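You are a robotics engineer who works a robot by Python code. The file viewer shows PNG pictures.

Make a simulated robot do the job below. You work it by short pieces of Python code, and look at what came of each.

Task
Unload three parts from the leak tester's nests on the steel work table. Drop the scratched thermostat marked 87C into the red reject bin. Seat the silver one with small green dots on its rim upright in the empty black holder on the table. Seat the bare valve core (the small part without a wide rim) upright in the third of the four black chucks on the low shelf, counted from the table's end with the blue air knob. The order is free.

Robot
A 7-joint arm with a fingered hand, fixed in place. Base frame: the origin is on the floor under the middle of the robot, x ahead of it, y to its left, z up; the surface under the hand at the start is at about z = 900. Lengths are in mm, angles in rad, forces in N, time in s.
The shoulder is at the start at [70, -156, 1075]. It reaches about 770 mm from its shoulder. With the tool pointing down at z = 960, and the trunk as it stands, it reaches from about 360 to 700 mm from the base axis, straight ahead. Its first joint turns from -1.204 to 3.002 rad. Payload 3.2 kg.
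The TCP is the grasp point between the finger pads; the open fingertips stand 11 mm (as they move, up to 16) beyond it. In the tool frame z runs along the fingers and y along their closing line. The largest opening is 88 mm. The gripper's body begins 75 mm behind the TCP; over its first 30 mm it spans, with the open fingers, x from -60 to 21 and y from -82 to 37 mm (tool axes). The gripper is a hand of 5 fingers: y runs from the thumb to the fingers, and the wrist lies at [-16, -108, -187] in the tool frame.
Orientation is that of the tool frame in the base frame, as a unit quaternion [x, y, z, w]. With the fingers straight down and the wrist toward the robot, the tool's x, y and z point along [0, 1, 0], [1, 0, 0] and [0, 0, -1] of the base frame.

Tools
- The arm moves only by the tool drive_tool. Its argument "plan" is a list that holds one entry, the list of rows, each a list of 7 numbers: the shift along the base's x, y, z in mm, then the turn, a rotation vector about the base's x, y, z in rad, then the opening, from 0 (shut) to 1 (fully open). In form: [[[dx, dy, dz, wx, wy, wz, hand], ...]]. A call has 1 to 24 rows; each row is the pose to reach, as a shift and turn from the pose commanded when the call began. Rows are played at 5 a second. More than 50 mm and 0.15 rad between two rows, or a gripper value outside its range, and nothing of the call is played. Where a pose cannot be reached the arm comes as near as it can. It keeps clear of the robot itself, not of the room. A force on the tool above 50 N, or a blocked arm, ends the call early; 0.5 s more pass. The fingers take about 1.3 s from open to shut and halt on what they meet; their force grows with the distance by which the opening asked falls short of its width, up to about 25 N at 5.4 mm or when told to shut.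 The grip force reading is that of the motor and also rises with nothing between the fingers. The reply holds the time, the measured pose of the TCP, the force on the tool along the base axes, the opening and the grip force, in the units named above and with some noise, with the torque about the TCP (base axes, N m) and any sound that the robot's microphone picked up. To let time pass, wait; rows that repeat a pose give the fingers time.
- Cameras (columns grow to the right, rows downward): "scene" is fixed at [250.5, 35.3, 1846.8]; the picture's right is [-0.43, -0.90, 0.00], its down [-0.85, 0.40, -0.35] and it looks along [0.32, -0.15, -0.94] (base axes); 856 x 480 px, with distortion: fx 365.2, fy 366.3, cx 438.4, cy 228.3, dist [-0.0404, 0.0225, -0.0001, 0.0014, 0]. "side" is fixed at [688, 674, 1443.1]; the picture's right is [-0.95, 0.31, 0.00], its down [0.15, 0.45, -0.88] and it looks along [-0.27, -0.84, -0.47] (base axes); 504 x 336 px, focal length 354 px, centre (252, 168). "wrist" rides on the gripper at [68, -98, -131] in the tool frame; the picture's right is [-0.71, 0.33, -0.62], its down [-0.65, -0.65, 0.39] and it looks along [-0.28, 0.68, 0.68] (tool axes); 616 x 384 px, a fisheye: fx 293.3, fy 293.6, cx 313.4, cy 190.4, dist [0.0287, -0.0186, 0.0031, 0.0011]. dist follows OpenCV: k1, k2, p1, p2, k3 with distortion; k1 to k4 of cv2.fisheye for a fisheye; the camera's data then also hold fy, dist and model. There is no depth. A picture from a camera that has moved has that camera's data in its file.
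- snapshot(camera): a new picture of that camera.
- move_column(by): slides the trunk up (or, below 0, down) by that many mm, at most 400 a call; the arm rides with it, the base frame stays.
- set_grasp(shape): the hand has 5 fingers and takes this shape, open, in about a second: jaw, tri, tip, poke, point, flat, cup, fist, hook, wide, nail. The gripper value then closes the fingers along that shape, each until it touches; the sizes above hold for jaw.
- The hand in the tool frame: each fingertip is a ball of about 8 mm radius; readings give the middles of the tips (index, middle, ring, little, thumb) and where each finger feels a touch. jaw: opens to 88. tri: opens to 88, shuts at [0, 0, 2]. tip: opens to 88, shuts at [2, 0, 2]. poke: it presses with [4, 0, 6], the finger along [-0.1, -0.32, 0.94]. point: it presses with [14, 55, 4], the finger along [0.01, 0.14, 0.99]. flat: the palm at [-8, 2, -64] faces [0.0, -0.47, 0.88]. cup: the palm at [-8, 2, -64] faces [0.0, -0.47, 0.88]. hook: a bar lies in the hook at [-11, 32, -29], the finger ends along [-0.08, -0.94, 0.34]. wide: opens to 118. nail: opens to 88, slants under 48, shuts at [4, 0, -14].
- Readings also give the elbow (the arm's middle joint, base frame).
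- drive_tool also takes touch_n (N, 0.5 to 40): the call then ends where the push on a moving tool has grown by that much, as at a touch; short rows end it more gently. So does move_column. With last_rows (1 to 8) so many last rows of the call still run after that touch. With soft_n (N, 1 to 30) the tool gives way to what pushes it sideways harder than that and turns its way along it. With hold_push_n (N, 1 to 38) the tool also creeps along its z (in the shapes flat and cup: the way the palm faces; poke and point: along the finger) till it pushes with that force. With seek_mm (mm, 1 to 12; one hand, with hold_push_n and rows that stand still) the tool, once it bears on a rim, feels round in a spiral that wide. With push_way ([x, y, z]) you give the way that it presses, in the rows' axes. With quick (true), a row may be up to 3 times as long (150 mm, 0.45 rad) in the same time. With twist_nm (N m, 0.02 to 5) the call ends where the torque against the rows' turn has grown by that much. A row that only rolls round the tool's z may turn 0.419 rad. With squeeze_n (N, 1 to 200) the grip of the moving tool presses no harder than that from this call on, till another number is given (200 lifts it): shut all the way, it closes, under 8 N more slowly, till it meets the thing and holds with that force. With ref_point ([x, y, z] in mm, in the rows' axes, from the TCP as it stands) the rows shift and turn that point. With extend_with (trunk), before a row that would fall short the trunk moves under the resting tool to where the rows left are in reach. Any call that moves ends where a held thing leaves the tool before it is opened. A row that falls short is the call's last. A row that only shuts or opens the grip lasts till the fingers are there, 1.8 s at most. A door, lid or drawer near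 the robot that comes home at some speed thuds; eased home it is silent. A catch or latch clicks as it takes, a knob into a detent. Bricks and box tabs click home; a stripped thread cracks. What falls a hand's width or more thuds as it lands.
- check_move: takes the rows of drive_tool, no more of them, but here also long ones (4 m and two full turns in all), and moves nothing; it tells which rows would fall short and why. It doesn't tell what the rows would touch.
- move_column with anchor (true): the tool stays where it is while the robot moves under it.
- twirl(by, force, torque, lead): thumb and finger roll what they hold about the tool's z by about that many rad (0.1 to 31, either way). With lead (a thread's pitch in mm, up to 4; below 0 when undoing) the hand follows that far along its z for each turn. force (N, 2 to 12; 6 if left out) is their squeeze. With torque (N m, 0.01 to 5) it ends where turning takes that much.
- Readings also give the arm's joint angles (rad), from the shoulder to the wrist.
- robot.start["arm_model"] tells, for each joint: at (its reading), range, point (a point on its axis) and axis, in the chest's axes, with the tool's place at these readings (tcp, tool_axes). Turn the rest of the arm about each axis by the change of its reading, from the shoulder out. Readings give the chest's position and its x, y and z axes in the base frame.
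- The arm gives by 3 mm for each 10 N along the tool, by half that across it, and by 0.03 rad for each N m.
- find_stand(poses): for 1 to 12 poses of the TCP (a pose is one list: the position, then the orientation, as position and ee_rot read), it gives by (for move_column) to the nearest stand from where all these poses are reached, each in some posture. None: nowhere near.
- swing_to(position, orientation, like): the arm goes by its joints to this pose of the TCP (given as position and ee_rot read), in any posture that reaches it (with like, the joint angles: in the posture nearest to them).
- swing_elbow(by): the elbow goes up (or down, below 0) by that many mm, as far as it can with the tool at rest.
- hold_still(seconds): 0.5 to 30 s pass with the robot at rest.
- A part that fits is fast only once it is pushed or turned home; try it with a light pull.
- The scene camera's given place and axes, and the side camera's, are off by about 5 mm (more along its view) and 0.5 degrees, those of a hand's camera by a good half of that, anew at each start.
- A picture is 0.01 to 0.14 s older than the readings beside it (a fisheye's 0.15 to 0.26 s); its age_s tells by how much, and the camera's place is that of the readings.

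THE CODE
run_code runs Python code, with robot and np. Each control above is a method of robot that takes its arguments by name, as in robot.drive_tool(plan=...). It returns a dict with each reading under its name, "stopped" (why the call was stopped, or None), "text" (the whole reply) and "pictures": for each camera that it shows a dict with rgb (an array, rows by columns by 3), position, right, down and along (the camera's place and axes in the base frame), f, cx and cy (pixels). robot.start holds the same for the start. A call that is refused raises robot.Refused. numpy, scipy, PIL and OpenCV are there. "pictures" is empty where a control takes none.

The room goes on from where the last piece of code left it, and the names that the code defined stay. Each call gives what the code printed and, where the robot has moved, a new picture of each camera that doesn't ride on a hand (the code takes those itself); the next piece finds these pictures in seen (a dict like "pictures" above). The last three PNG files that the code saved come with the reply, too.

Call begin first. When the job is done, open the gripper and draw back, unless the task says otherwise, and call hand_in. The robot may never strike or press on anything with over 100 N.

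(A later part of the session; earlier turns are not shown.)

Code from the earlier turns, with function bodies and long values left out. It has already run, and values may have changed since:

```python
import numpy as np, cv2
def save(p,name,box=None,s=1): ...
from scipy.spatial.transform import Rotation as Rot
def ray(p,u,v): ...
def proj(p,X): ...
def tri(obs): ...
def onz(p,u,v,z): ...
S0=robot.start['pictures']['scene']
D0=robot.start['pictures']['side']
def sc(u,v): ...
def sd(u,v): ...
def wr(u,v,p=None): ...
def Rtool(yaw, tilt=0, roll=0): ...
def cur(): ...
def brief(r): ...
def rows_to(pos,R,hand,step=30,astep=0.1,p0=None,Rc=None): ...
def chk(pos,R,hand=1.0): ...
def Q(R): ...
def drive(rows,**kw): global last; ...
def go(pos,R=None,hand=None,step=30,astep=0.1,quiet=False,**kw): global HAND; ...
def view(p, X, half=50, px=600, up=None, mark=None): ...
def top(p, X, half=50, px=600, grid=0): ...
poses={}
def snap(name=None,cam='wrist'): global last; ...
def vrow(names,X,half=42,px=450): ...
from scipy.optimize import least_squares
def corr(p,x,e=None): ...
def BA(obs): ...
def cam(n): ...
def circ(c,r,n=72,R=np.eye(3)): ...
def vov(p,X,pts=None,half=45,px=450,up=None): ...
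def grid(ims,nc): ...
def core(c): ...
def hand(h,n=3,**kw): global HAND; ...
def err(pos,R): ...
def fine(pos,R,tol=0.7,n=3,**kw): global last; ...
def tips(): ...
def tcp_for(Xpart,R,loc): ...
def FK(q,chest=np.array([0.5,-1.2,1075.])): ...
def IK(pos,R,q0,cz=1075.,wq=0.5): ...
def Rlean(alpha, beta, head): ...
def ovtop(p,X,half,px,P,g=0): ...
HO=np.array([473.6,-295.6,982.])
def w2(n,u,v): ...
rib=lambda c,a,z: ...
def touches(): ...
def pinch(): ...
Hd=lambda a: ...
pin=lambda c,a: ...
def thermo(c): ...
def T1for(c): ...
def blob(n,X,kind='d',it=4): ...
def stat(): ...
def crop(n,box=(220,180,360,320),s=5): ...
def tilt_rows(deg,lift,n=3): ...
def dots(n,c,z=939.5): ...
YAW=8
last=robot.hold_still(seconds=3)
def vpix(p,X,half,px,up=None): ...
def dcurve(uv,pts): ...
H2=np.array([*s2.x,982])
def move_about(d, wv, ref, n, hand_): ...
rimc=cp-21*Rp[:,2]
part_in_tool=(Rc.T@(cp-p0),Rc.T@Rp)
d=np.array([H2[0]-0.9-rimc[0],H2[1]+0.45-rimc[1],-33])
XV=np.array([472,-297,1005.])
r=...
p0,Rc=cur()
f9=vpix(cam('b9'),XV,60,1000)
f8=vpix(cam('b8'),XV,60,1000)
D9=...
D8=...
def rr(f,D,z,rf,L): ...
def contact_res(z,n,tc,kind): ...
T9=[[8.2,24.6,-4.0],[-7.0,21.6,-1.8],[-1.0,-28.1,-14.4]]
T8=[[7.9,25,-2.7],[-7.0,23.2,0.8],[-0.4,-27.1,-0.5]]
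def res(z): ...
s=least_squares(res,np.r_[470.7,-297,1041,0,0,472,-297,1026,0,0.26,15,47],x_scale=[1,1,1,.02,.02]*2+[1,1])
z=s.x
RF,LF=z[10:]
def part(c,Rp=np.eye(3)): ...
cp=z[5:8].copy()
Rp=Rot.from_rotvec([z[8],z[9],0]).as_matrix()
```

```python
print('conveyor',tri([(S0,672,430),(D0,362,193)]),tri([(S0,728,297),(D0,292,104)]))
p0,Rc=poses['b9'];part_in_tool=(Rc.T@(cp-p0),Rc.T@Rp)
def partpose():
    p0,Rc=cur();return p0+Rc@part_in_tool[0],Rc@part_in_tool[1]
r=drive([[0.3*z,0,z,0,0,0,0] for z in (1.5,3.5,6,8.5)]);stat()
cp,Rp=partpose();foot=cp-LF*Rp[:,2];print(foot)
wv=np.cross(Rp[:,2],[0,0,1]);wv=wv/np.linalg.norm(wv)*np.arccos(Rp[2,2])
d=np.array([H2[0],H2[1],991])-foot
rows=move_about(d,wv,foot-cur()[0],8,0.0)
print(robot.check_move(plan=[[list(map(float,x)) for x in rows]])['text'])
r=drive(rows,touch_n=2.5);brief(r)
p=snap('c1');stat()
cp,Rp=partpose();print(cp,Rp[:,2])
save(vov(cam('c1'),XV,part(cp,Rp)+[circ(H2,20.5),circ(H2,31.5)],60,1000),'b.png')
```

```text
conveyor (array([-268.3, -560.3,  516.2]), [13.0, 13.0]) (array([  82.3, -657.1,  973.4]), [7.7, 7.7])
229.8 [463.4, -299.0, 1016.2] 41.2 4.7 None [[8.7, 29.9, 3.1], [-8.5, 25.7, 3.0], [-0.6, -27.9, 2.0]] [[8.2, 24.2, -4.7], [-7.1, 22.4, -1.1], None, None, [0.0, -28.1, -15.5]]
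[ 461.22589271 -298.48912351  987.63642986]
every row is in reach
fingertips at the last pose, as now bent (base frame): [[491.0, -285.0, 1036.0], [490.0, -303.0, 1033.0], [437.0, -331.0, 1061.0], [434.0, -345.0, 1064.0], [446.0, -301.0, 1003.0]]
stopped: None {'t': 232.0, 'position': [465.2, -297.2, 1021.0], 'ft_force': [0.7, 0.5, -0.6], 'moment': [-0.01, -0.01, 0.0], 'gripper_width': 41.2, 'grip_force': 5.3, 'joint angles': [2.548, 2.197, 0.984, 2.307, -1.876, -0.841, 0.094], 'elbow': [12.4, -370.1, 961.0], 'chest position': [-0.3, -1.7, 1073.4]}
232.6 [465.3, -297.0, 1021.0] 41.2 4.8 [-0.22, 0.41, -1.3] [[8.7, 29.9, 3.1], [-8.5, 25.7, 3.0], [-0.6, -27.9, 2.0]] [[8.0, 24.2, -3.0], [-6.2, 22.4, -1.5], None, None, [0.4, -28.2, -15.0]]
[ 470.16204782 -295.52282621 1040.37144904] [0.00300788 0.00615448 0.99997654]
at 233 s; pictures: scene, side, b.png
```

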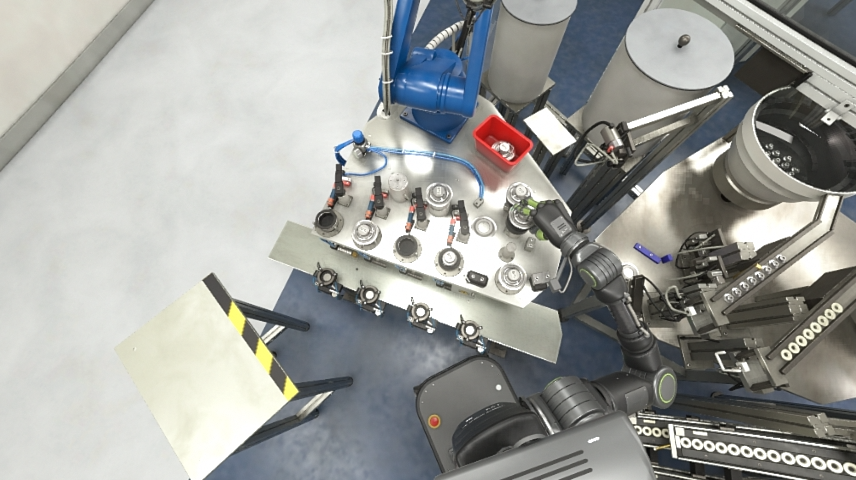

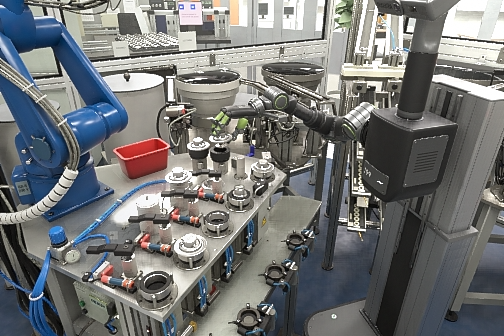

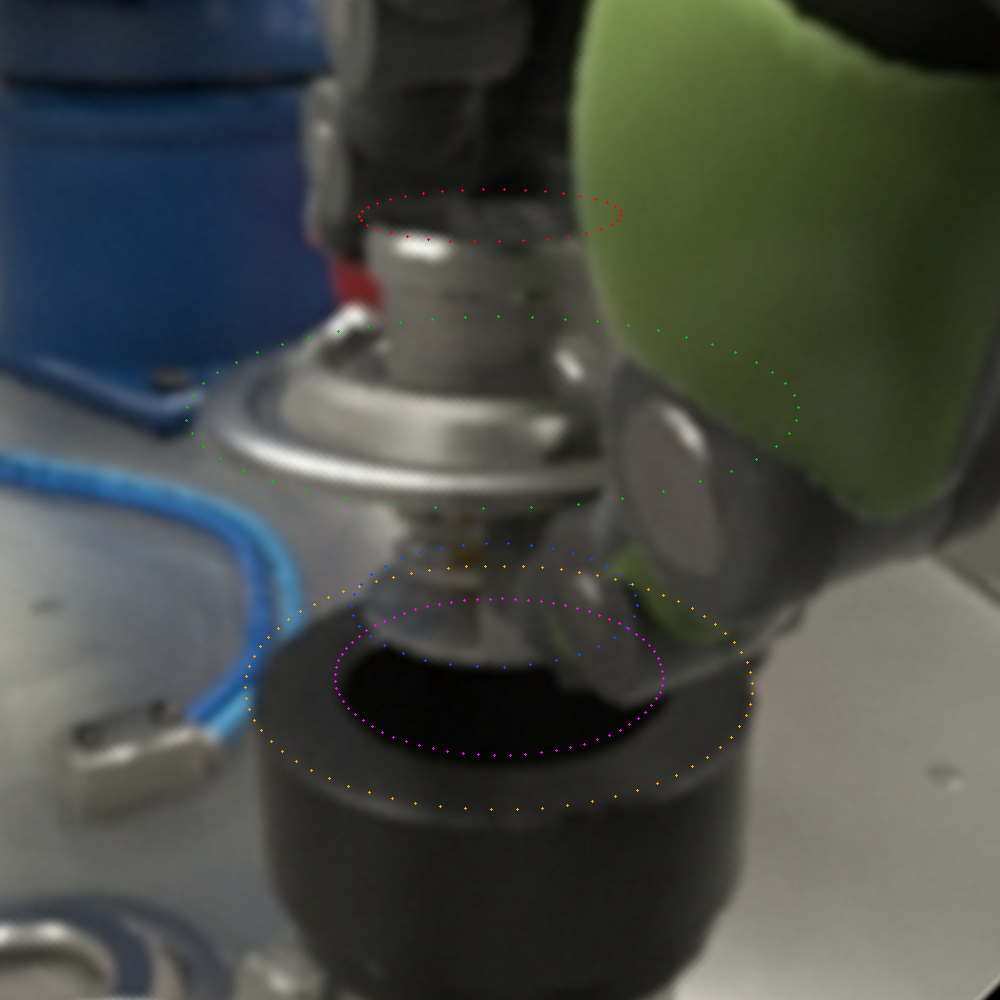

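```python
fc=vpix(cam('c1'),XV,60,1000)
Dc=dict(rim=[(197,415),(225,372),(270,352),(225,452),(300,482),(400,497),(500,500),(590,495)],hub=[(366,228),(420,238),(480,240),(540,238)],foot=[(360,610),(400,648),(470,666),(540,664)])
Tc=[[8.1,24.3,-4.0],[-6.8,22.2,-1.5],[0,-28.2,-15.0]]
def res(z): return np.r_[rr(fc,Dc,z,17,47.6),[3*contact_res(z,'c1',t,k)[0] for t,k in zip(Tc,'hhr')]]
s=least_squares(res,np.r_[cp,0,0],x_scale=[1,1,1,.02,.02]);z=s.x;print(s.fun.round(1))
cp=z[:3].copy();Rp=Rot.from_rotvec([z[3],z[4],0]).as_matrix();print(cp.round(1),np.degrees(z[3:]).round(1),'foot',(cp-47.6*Rp[:,2]).round(1))
hb=np.array([(343,690),(400,748),(500,768),(600,752),(660,705)],float);ho=np.array([(252,700),(750,700),(300,632),(380,808),(500,825)],float)
def hres(q): return np.r_[dcurve(fc(circ(q,20.3,360)),hb),dcurve(fc(circ(q,31.4,360)),ho)]
for zf in (980,981,982):
    s2=least_squares(lambda q:hres([*q,zf]),H2[:2]);print(zf,s2.x.round(1),s2.fun.round(1))
s2=least_squares(hres,H2);print(s2.x.round(1),s2.fun.round(1))
sv=robot.snapshot(camera='side')['pictures']['side'];sn=robot.snapshot(camera='scene')['pictures']['scene']
save(np.hstack([vov(sv,XV,part(cp,Rp)+[circ(HO,31.5)],70,700),vov(sn,XV,part(cp,Rp)+[circ(HO,31.5)],70,700)]),'a.png')
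save(np.hstack([vov(D0,XV,[circ(HO,20.5),circ(HO,31.5)],70,700),vov(S0,XV,[circ(HO,20.5),circ(HO,31.5)],70,700)]),'c.png')
save(vov(cam('c1'),XV,part(cp,Rp)+[circ(s2.x,20.3),circ(s2.x,31.4)],60,1000),'b.png')
```

```text
[-4.2  2.7  3.1 -2.6 -0.3 -1.  -1.8 -1.9  6.7  2.9  1.3  1.   0.1 -1.1
  1.2  0.8  0.6 -0.9  5.6]
[ 470.6 -296.3 1040.3] [-0.2  1.5] foot [ 469.3 -296.4  992.7]
980 [ 472.4 -297.4] [-1.8 -1.9 -0.  -0.2 -0.9 -0.7 -4.  -3.5  0.4  1.7]
981 [ 470.9 -297.1] [-2.8 -1.5  0.5 -0.  -2.2 -2.6 -6.8 -5.7  0.3  1.7]
982 [ 469.5 -296.8] [-3.8 -0.9  1.2  0.2 -3.4 -4.5 -9.5 -7.9  0.4  1.8]
[ 474.1 -297.8  978.9] [-0.6 -2.4 -0.7 -0.4  0.6  1.5 -0.9 -1.1  0.5  1.7]
at 233 s; pictures: a.png, c.png, b.png
```

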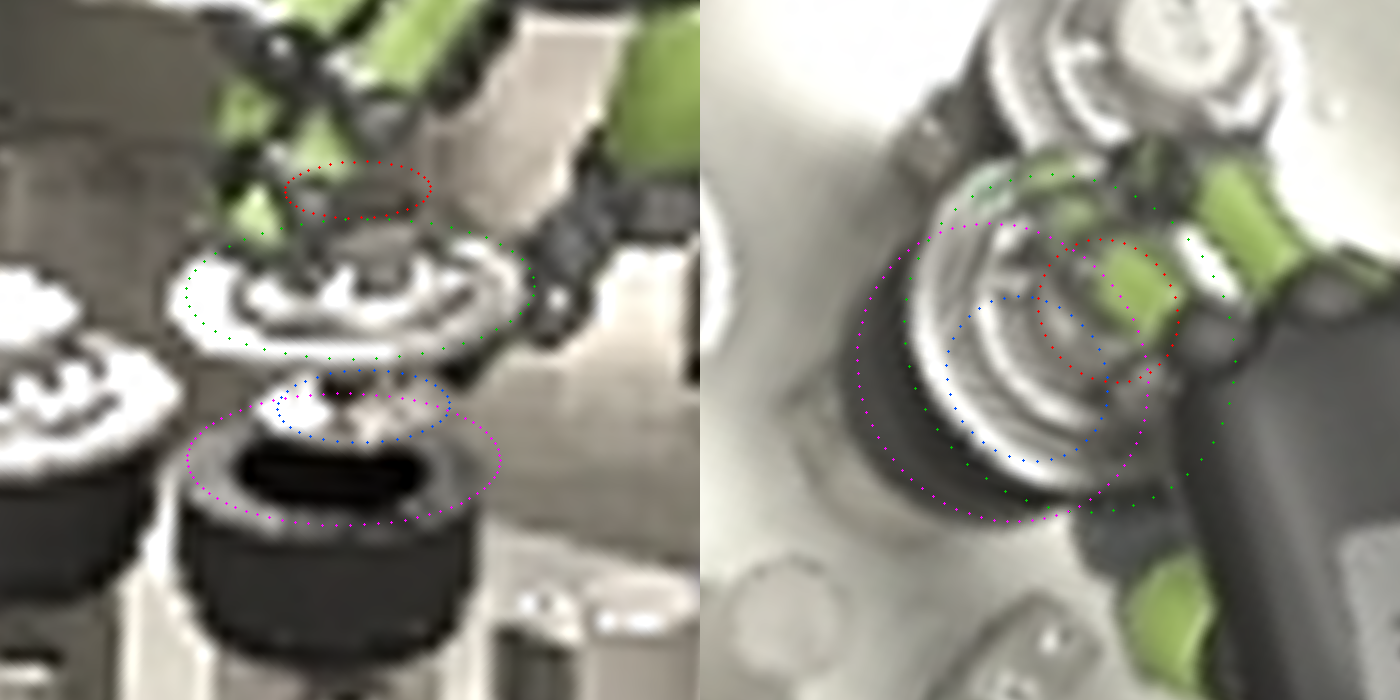

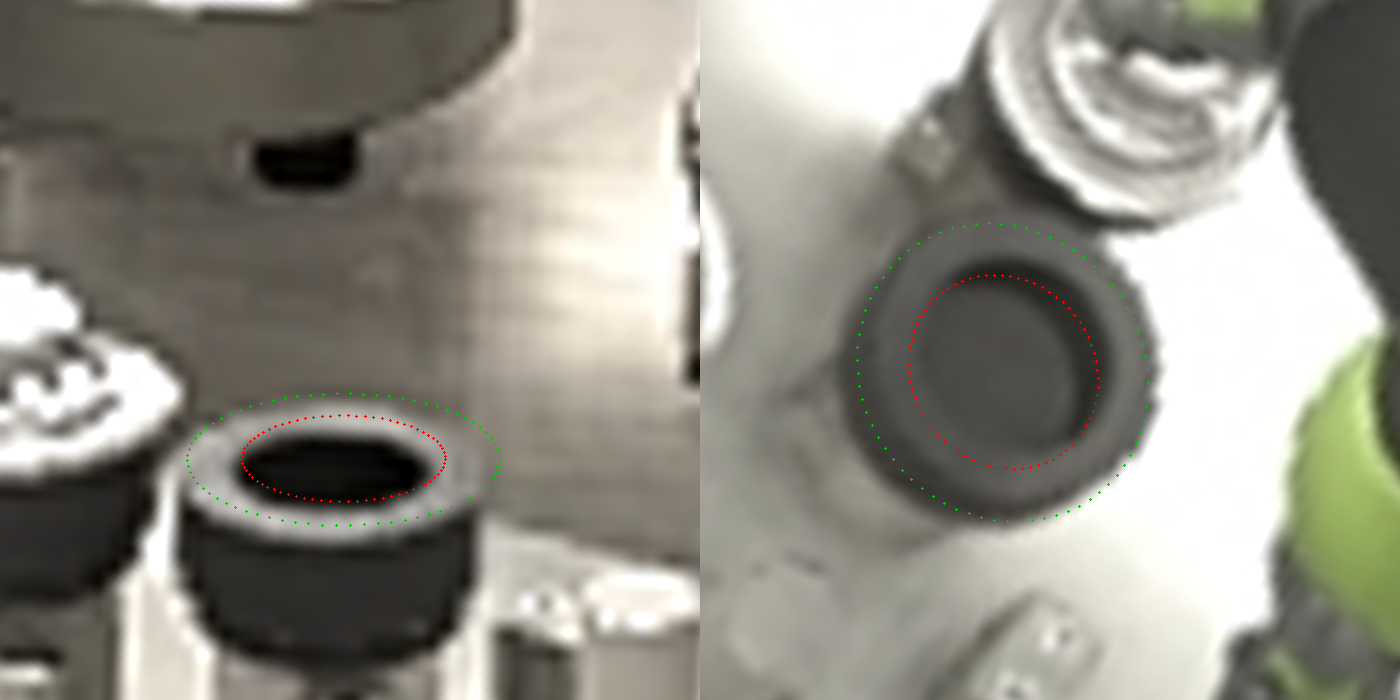

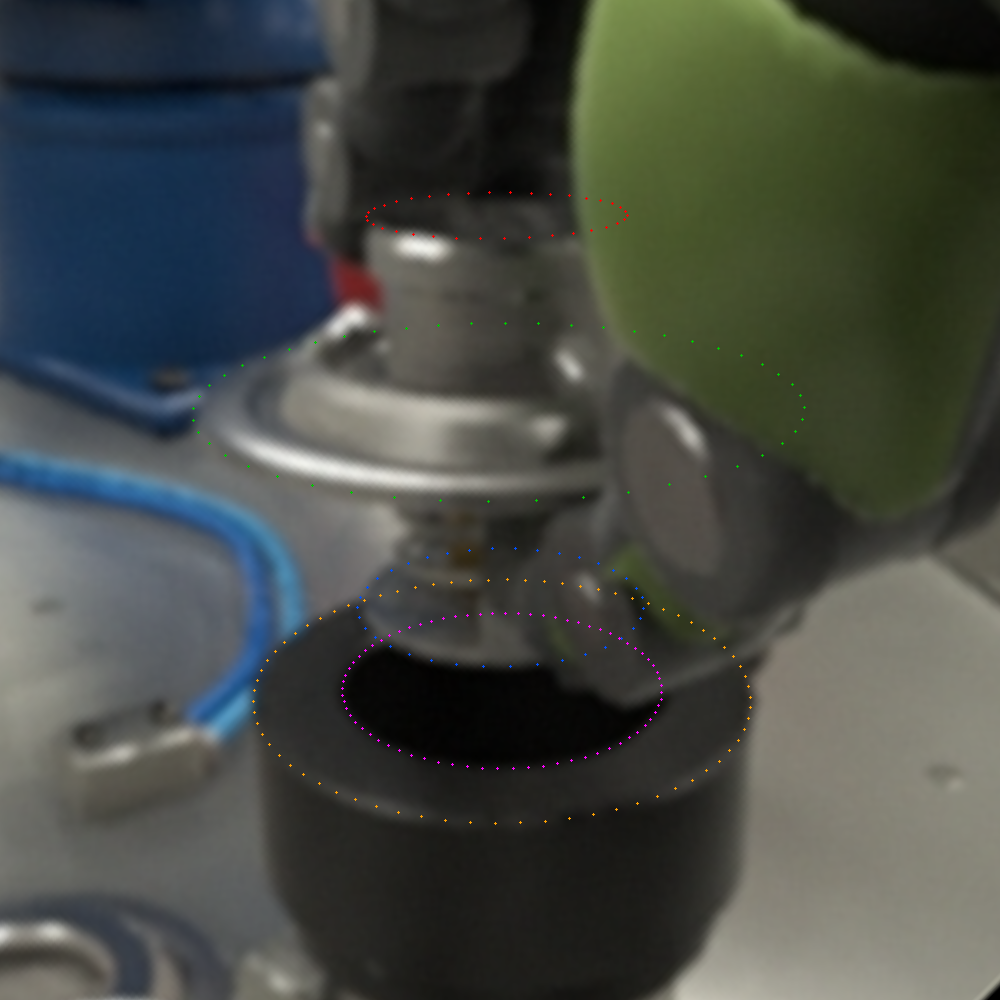

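```python
p0,Rc=poses['c1'];part_in_tool=(Rc.T@(cp-p0),Rc.T@Rp)
H3=s2.x.copy()
r=drive([[2.5,-0.6,-2,0,0,0,0],[5,-1.3,-4,0,0,0,0],[5,-1.3,-7,0,0,0,0],[5,-1.3,-10,0,0,0,0]],touch_n=2);brief(r)
p=snap('c2');stat()
cp,Rp=partpose();print(cp,Rp[:,2],'foot',cp-47.6*Rp[:,2],H3)
sv=robot.snapshot(camera='side')['pictures']['side']
save(vov(sv,XV,None,70,700),'a.png')
save(vov(cam('c2'),XV,part(cp,Rp)+[circ(H3,20.3),circ(H3,31.4)],60,1000),'b.png')
```

```text
stopped: None {'t': 233.9, 'position': [472.2, -299.3, 1010.5], 'ft_force': [-0.2, -0.5, -0.7], 'moment': [-0.01, -0.01, -0.03], 'gripper_width': 41.2, 'grip_force': 4.9, 'joint angles': [2.538, 2.196, 0.953, 2.29, -1.89, -0.803, 0.08], 'elbow': [9.6, -368.6, 959.2], 'chest position': [-0.2, -1.6, 1073.4]}
234.5 [472.2, -299.4, 1010.7] 39.5 5.2 [0.02, 0.49, -1.05] [[9.8, 29.0, 2.9], [-8.5, 25.7, 3.0], [0.2, -29.3, 1.5]] [[8.0, 23.0, -2.9], [-6.0, 21.0, -1.0], None, None, [1.1, -28.4, -15.4]]
[ 477.47468083 -298.66056486 1029.95042066] [0.02589494 0.00363341 0.99965807] foot [ 476.24208164 -298.83351495  982.36669668] [ 474.07827827 -297.78301206  978.85350764]
at 235 s; pictures: scene, side, a.png, b.png
```

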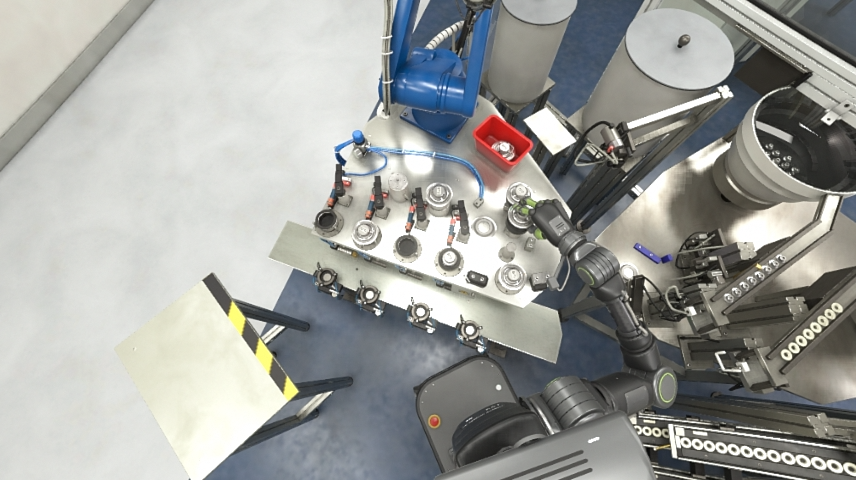

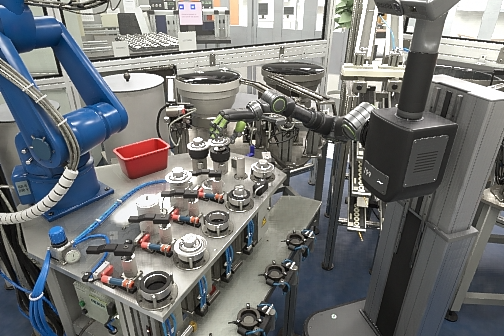

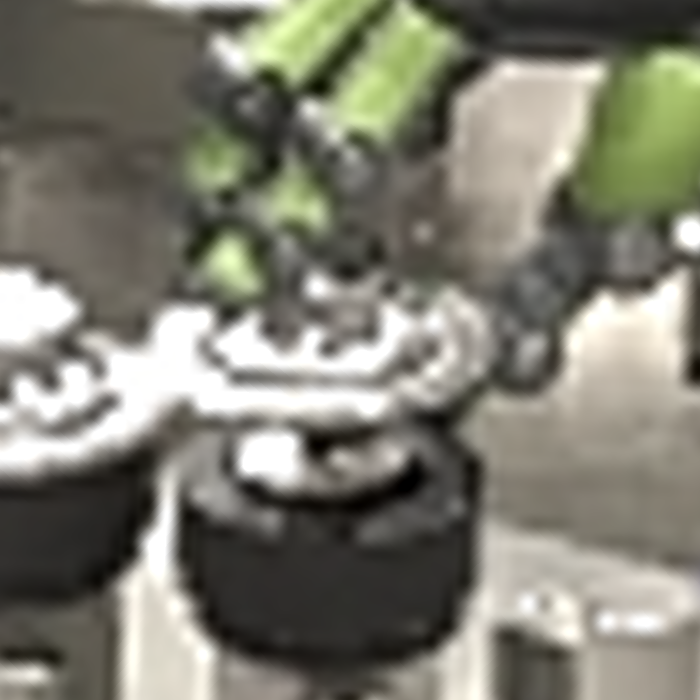

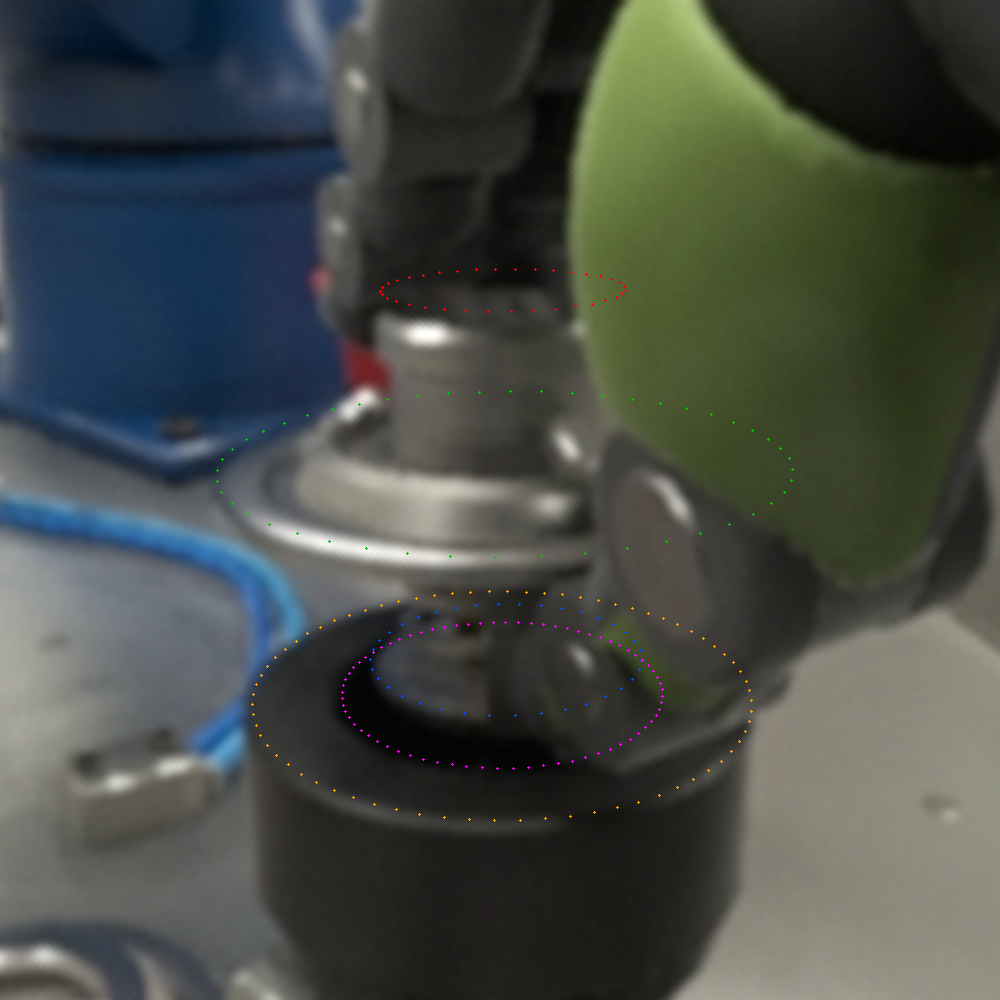

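```python
r=drive([[-0.8*min(z,2)/2,0.9*min(z,2)/2,-z,0,0,0,0] for z in (1,2,3,4,5,6,7,8,9)],touch_n=1.6);brief(r)
p=snap('c3');stat();print(tips().round(1),touches())
cp,Rp=partpose()
sv=robot.snapshot(camera='side')['pictures']['side']
save(vov(sv,XV,None,70,700),'a.png')
save(vov(cam('c3'),XV,part(cp,Rp)+[circ(H3,20.3),circ(H3,31.4)],60,1000),'b.png')
```

```text
stopped: stopped in row 6: the force on the tool changed by as much as was asked; the commanded pose now lies on the row's line, as far along as the tool got {'t': 236.3, 'position': [470.2, -297.5, 1007.0], 'ft_force': [-1.2, -1.0, -1.2], 'moment': [-0.01, 0.0, 0.01], 'gripper_width': 39.8, 'grip_force': 5.1, 'joint angles': [2.531, 2.204, 0.951, 2.297, -1.895, -0.798, 0.08], 'elbow': [9.8, -369.7, 959.5], 'chest position': [-0.3, -1.6, 1073.3]}
236.9 [470.3, -297.5, 1007.1] 39.9 4.9 [0.03, 0.06, -0.81] [[9.8, 29.0, 2.9], [-8.5, 25.7, 3.0], [0.5, -28.1, 1.9]] [[9.0, 23.1, -2.9], [-6.7, 20.4, -0.6], None, None, [0.9, -28.6, -16.3]]
[[ 493.9 -284.4 1021.8]
 [ 494.  -302.9 1019.4]
 [ 440.2 -330.9 1048.6]
 [ 437.6 -344.8 1051.2]
 [ 448.7 -299.8  989.2]] [array([ 486. , -286.4, 1023.1]), array([ 487.4, -302. , 1019.3]), None, None, array([ 437.8, -301.3, 1003.7])]
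at 237 s; pictures: scene, side, a.png, b.png
```

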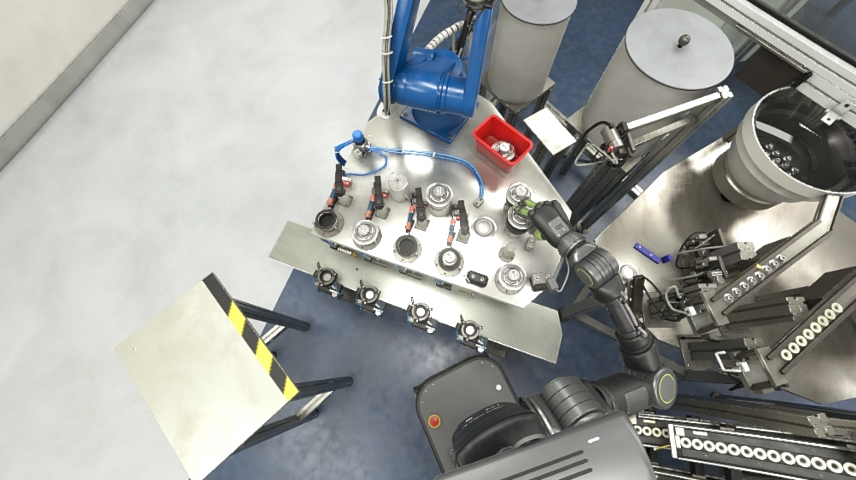

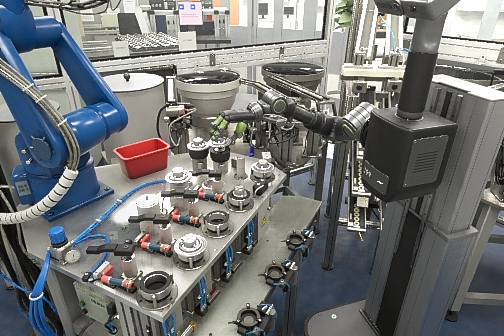

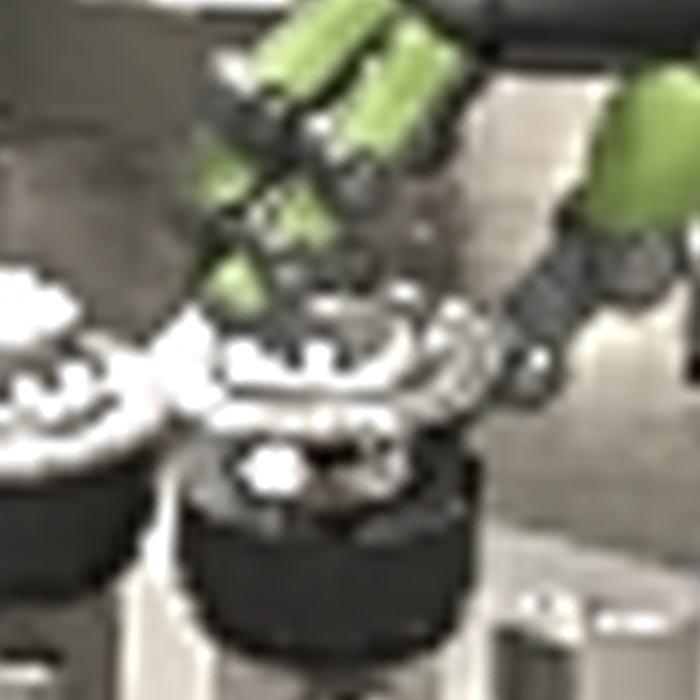

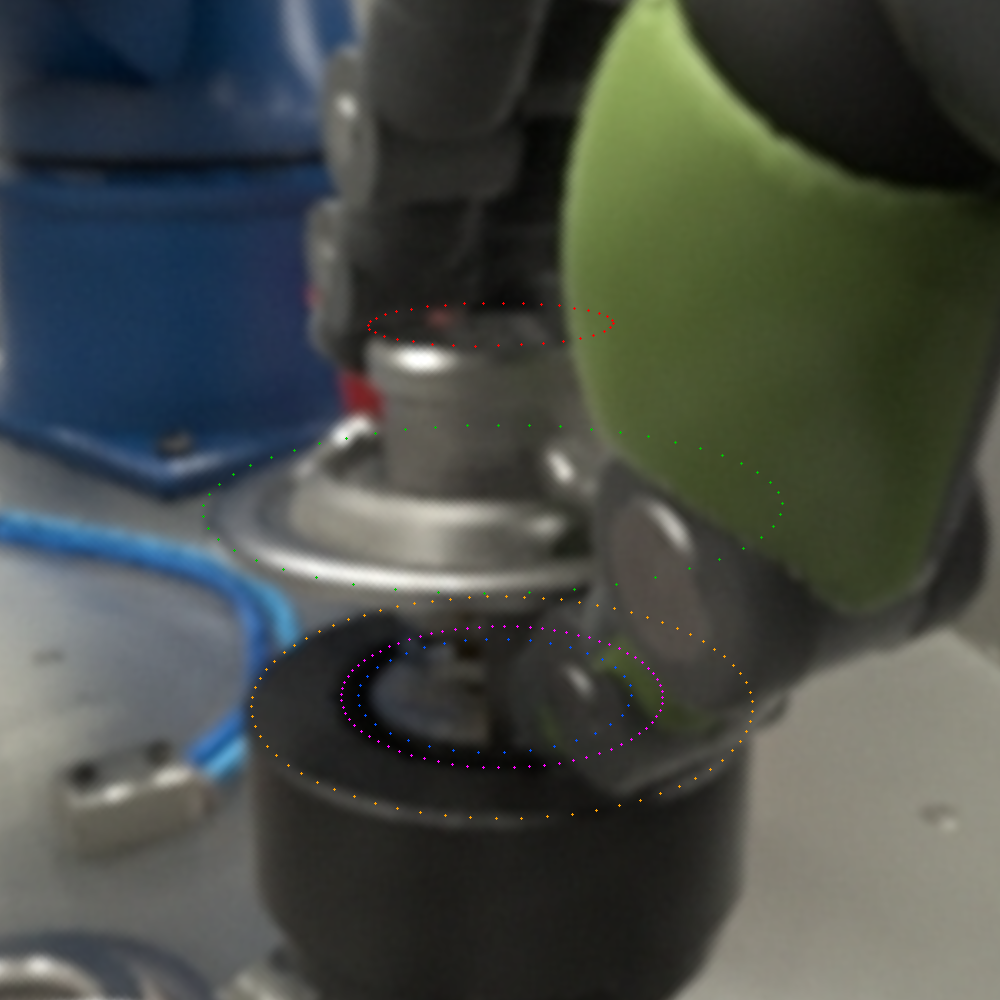

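```python
for i in range(4):
    r=drive([[0,0,-1,0,0,0,0],[0,0,-2,0,0,0,0]]+[[0,0,-2,0,0,0,0]]*3);stat()
    if r['mean force'][2]>0.0 or np.hypot(*r['mean force'][:2])>1.2: break
p=snap('c4');stat();print(tips().round(1),touches())
cp,Rp=partpose()
sv=robot.snapshot(camera='side')['pictures']['side']
save(vov(sv,XV,None,70,700),'a.png')
save(vov(cam('c4'),XV,part(cp,Rp)+[circ(H3,20.3),circ(H3,31.4)],60,1000),'b.png')
```

```text
237.9 [470.5, -297.5, 1005.4] 40.1 5.4 [-0.5, -0.18, 2.4] [[9.8, 29.0, 2.9], [-8.5, 25.7, 3.0], [0.5, -28.1, 1.9]] [[8.3, 23.3, -2.6], [-7.5, 21.9, -1.5], None, None, [0.7, -27.0, -16.8]]
238.5 [470.5, -297.5, 1005.4] 40.1 4.9 [-0.55, -0.45, 2.46] [[9.8, 29.0, 2.9], [-8.5, 25.7, 3.0], [-0.2, -27.1, 2.3]] [[7.9, 22.4, -2.4], [-7.6, 22.0, 0.3], None, None, [1.0, -27.2, -16.4]]
[[ 494.1 -284.5 1020.1]
 [ 494.2 -302.9 1017.7]
 [ 440.3 -330.9 1046.9]
 [ 437.7 -344.8 1049.4]
 [ 450.  -300.3  987.8]] [array([ 486. , -287.6, 1020.6]), array([ 489.5, -302.7, 1017.8]), None, None, array([ 439. , -301. , 1002.9])]
at 239 s; pictures: scene, side, a.png, b.png
```

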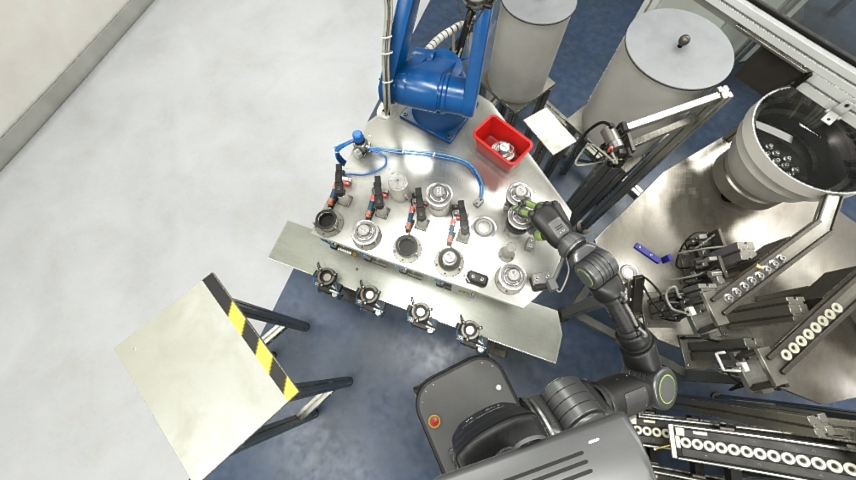

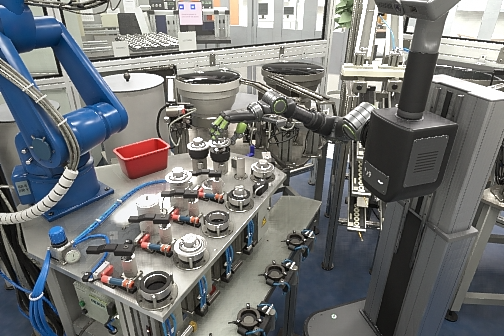

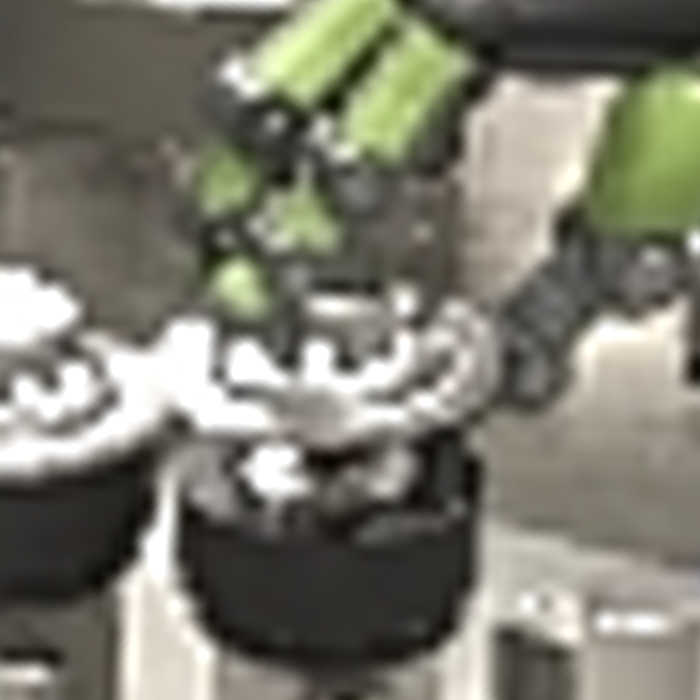

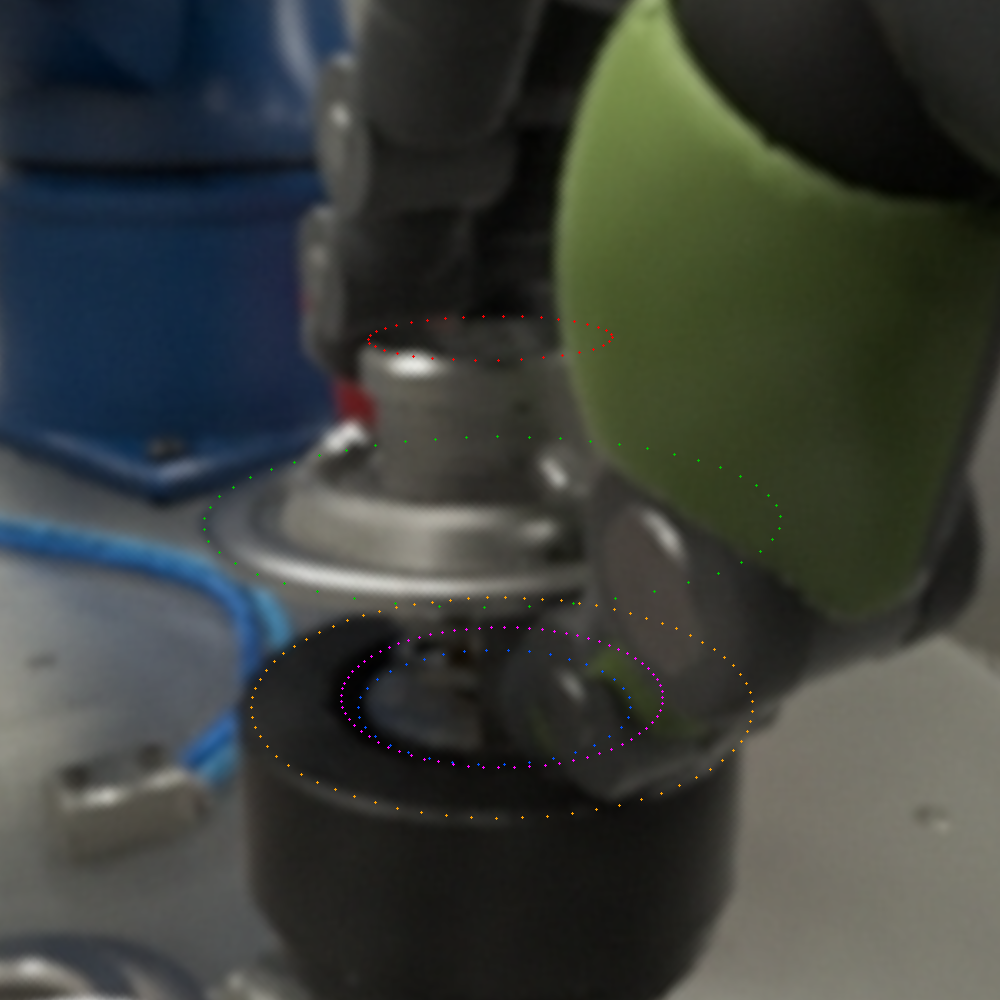

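```python
def wrench(n=6):
    global last
    Ms=[];Fs=[]
    for i in range(n):
        last=robot.hold_still(seconds=0.5);Ms.append(last['moment']);Fs.append(last['mean force'])
    return np.mean(Fs,0).round(2),np.mean(Ms,0).round(3)
print(wrench(6));stat()
p=snap('c5')
def gam(im,g=0.5): return (255*(im/255.)**g).astype(np.uint8)
save(np.hstack([gam(vov(cam(n),[474,-297,988],None,38,600)) for n in ('c2','c3','c5')]),'b.png')
```

```text
(array([-0.44, -0.19,  2.46]), array([ 0.005,  0.077, -0.002]))
241.6 [470.5, -297.5, 1005.4] 40.1 5.2 [-0.01, -0.15, 2.14] [[9.8, 29.0, 2.9], [-8.5, 25.7, 3.0], [-0.2, -27.1, 2.3]] [[7.8, 22.7, -3.8], [-7.0, 21.3, -1.3], None, None, [1.0, -26.9, -16.3]]
at 242 s; pictures: scene, side, b.png
```

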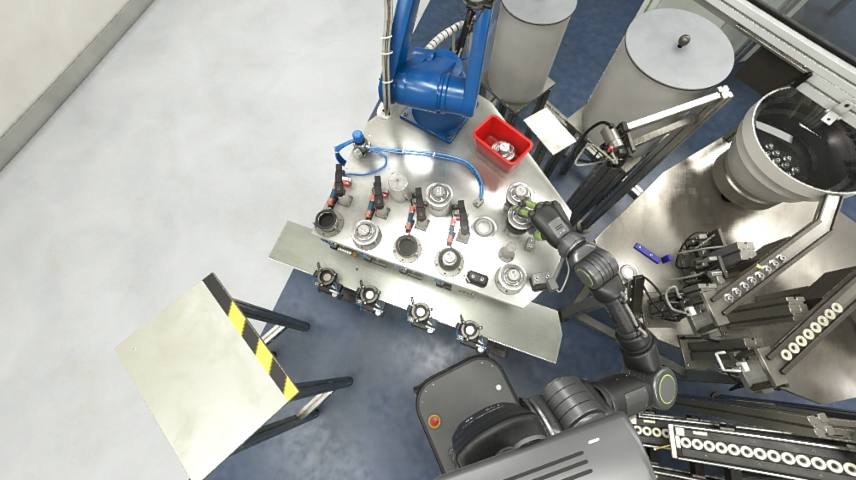

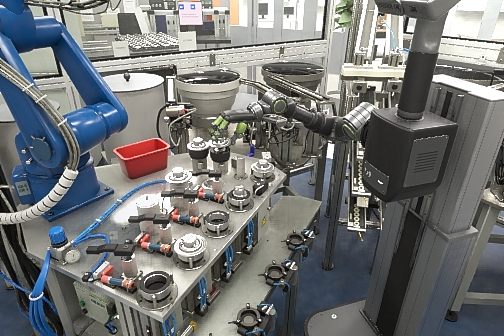

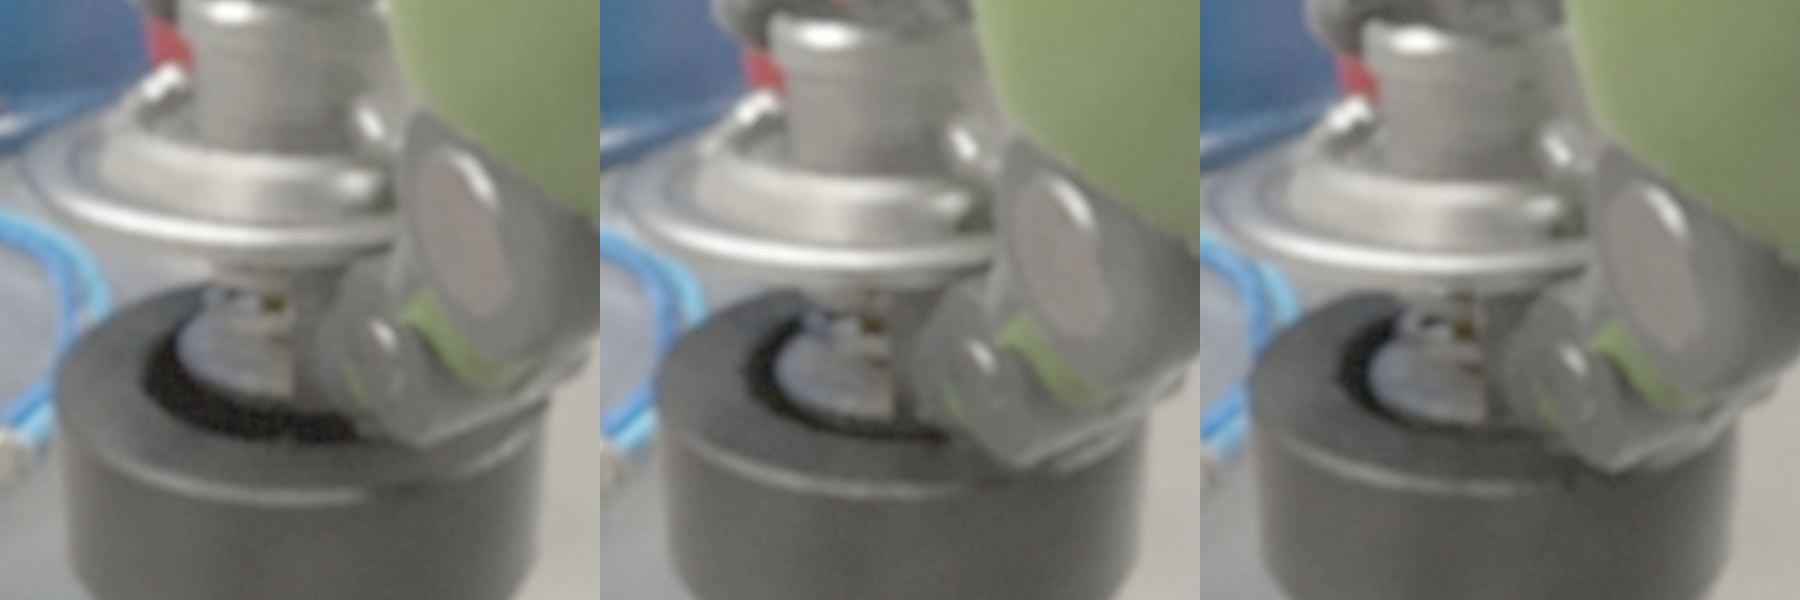

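```python
h_=Hd(YAW)
rows=[[*(dx*h_+[0,0,dz]),0,0,0,h] for dx,dz,h in ((0,0.8,0.5),(0,1.8,0.55),(-0.5,3,0.6),(-1.5,4.2,0.65),(-3,5.2,0.7),(-5,6,0.75),(-7,6.5,0.8),(-9,7,0.8),(-10,7,0.8))]
r=drive(rows);HAND=0.8;print(r['text'])
p=snap('c6');stat()
sv=robot.snapshot(camera='side')['pictures']['side']
save(vov(sv,XV,None,70,700),'a.png')
save(gam(vov(cam('c6'),XV,[circ(H3,20.3),circ(H3,31.4)],60,1000),0.7),'b.png')
```

```text
t: 244.3
position: [460.8, -298.7, 1012.8]
ee_rot: [0.625, 0.718, 0.239, 0.193]
ft_force: [-0.3, 0.1, -0.6]
moment: [0.0, 0.01, -0.01]
gripper_width: 70.3
grip_force: 0.1
shape: tri
fingertips: [[9.7, 41.9, 0.4], [-9.2, 43.3, 3.8], [-28.5, -4.1, -47.0], [-42.5, -7.3, -52.9], [-1.2, -44.4, 1.9]]
joint angles: [2.519, 2.234, 0.995, 2.32, -1.868, -0.827, 0.059]
elbow: [4.9, -365.9, 955.9]
joints allow a turn about the tool's z of: [2.618, -3.316]
trunk travel left (down, up): [-699.0, 141.0]
chest position: [-0.7, -2.2, 1073.3]
chest axes: [[1.0, 0.0, 0.0001], [0.0, 1.0, 0.0018], [-0.0001, -0.0018, 1.0]]
244.9 [460.9, -298.7, 1012.7] 70.2 0.1 [0.12, -0.08, -0.24] [[9.7, 41.9, 0.4], [-9.2, 43.3, 3.8], [-1.2, -44.4, 1.9]] None
at 245 s; pictures: scene, side, a.png, b.png
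```

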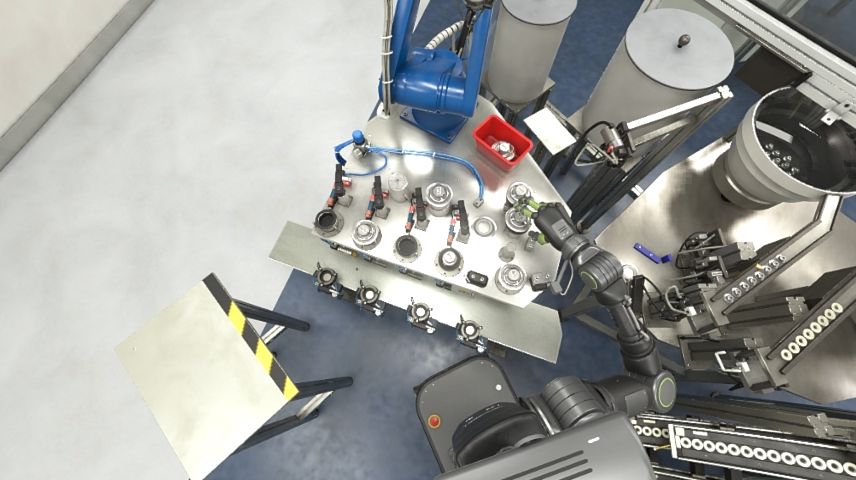

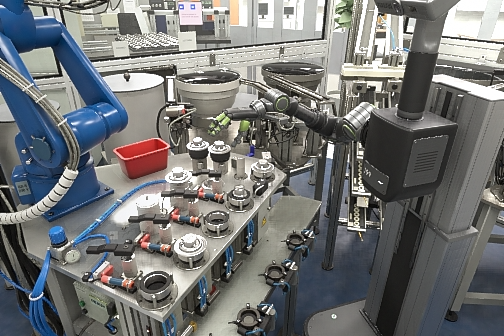

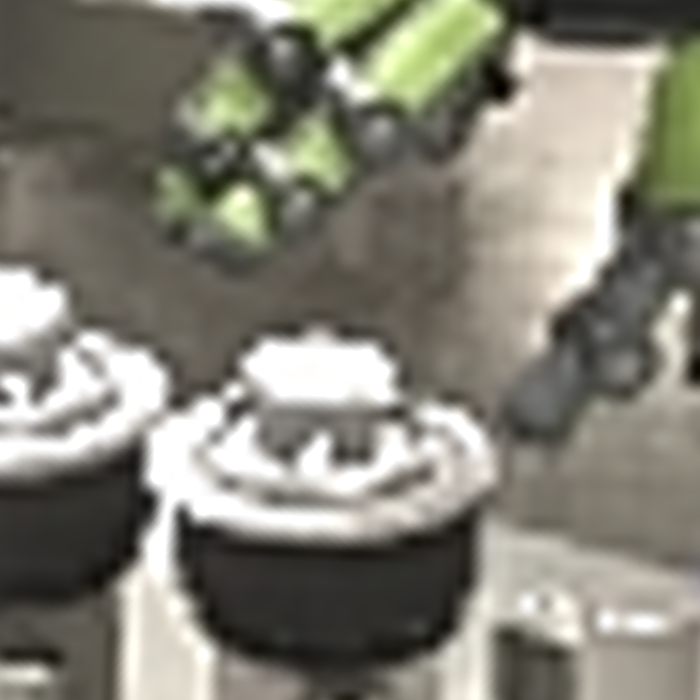

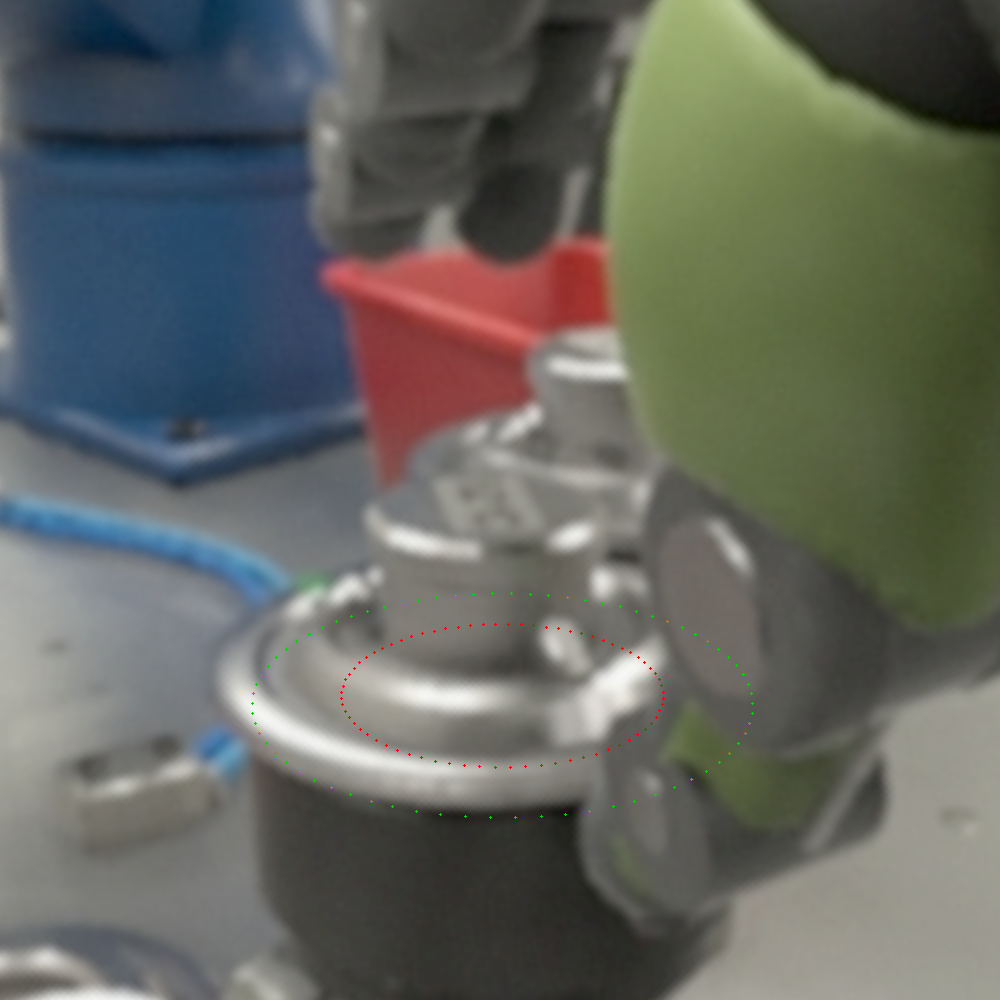

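```python
r=drive([[-1*min(i,3),0,8*i,0,0,0,HAND] for i in range(1,11)],touch_n=4);brief(r)
go([545,-335,1085],Rtool(-10,0),astep=0.08)
p=snap('d1')
go([520,-270,1070],Rtool(30,10),astep=0.08)
p=snap('d2')
cH=np.array([474,-296,1004.5])
def th(c): return [circ(c-[0,0,0.5],14.3,36),circ(c-[0,0,21],34.7,48)]
save(np.hstack([vov(cam(n),[495,-305,990],th(cH)+th(np.array([534.7,-326.5,1011])),75,800) for n in ('d1','d2')]),'a.png')
```

```text
stopped: None {'t': 248.8, 'position': [457.4, -298.5, 1092.5], 'ft_force': [0.6, 1.1, -0.2], 'moment': [0.0, -0.02, 0.02], 'gripper_width': 70.2, 'grip_force': 0.0, 'joint angles': [2.604, 2.04, 1.155, 2.253, -1.745, -0.993, 0.173], 'elbow': [36.5, -386.2, 990.6], 'chest position': [-0.6, -2.2, 1073.3]}
stopped: None {'t': 251.3, 'position': [545.4, -335.1, 1084.3], 'ft_force': [0.1, 0.4, 1.0], 'moment': [0.0, -0.04, -0.02], 'gripper_width': 70.2, 'grip_force': 0.1, 'joint angles': [2.466, 1.15, 1.047, 1.438, -1.534, -1.333, 0.412], 'elbow': [158.3, -375.3, 1160.2], 'chest position': [0.8, -2.4, 1073.5]}
stopped: None {'t': 254.2, 'position': [520.0, -270.1, 1071.3], 'ft_force': [-1.0, 0.2, -0.6], 'moment': [-0.03, 0.0, -0.04], 'gripper_width': 70.2, 'grip_force': 0.1, 'joint angles': [2.426, 1.365, 1.11, 1.613, -1.157, -1.148, -0.291], 'elbow': [124.7, -392.7, 1126.1], 'chest position': [0.9, -2.3, 1073.5]}
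at 255 s; pictures: scene, side, a.png
```

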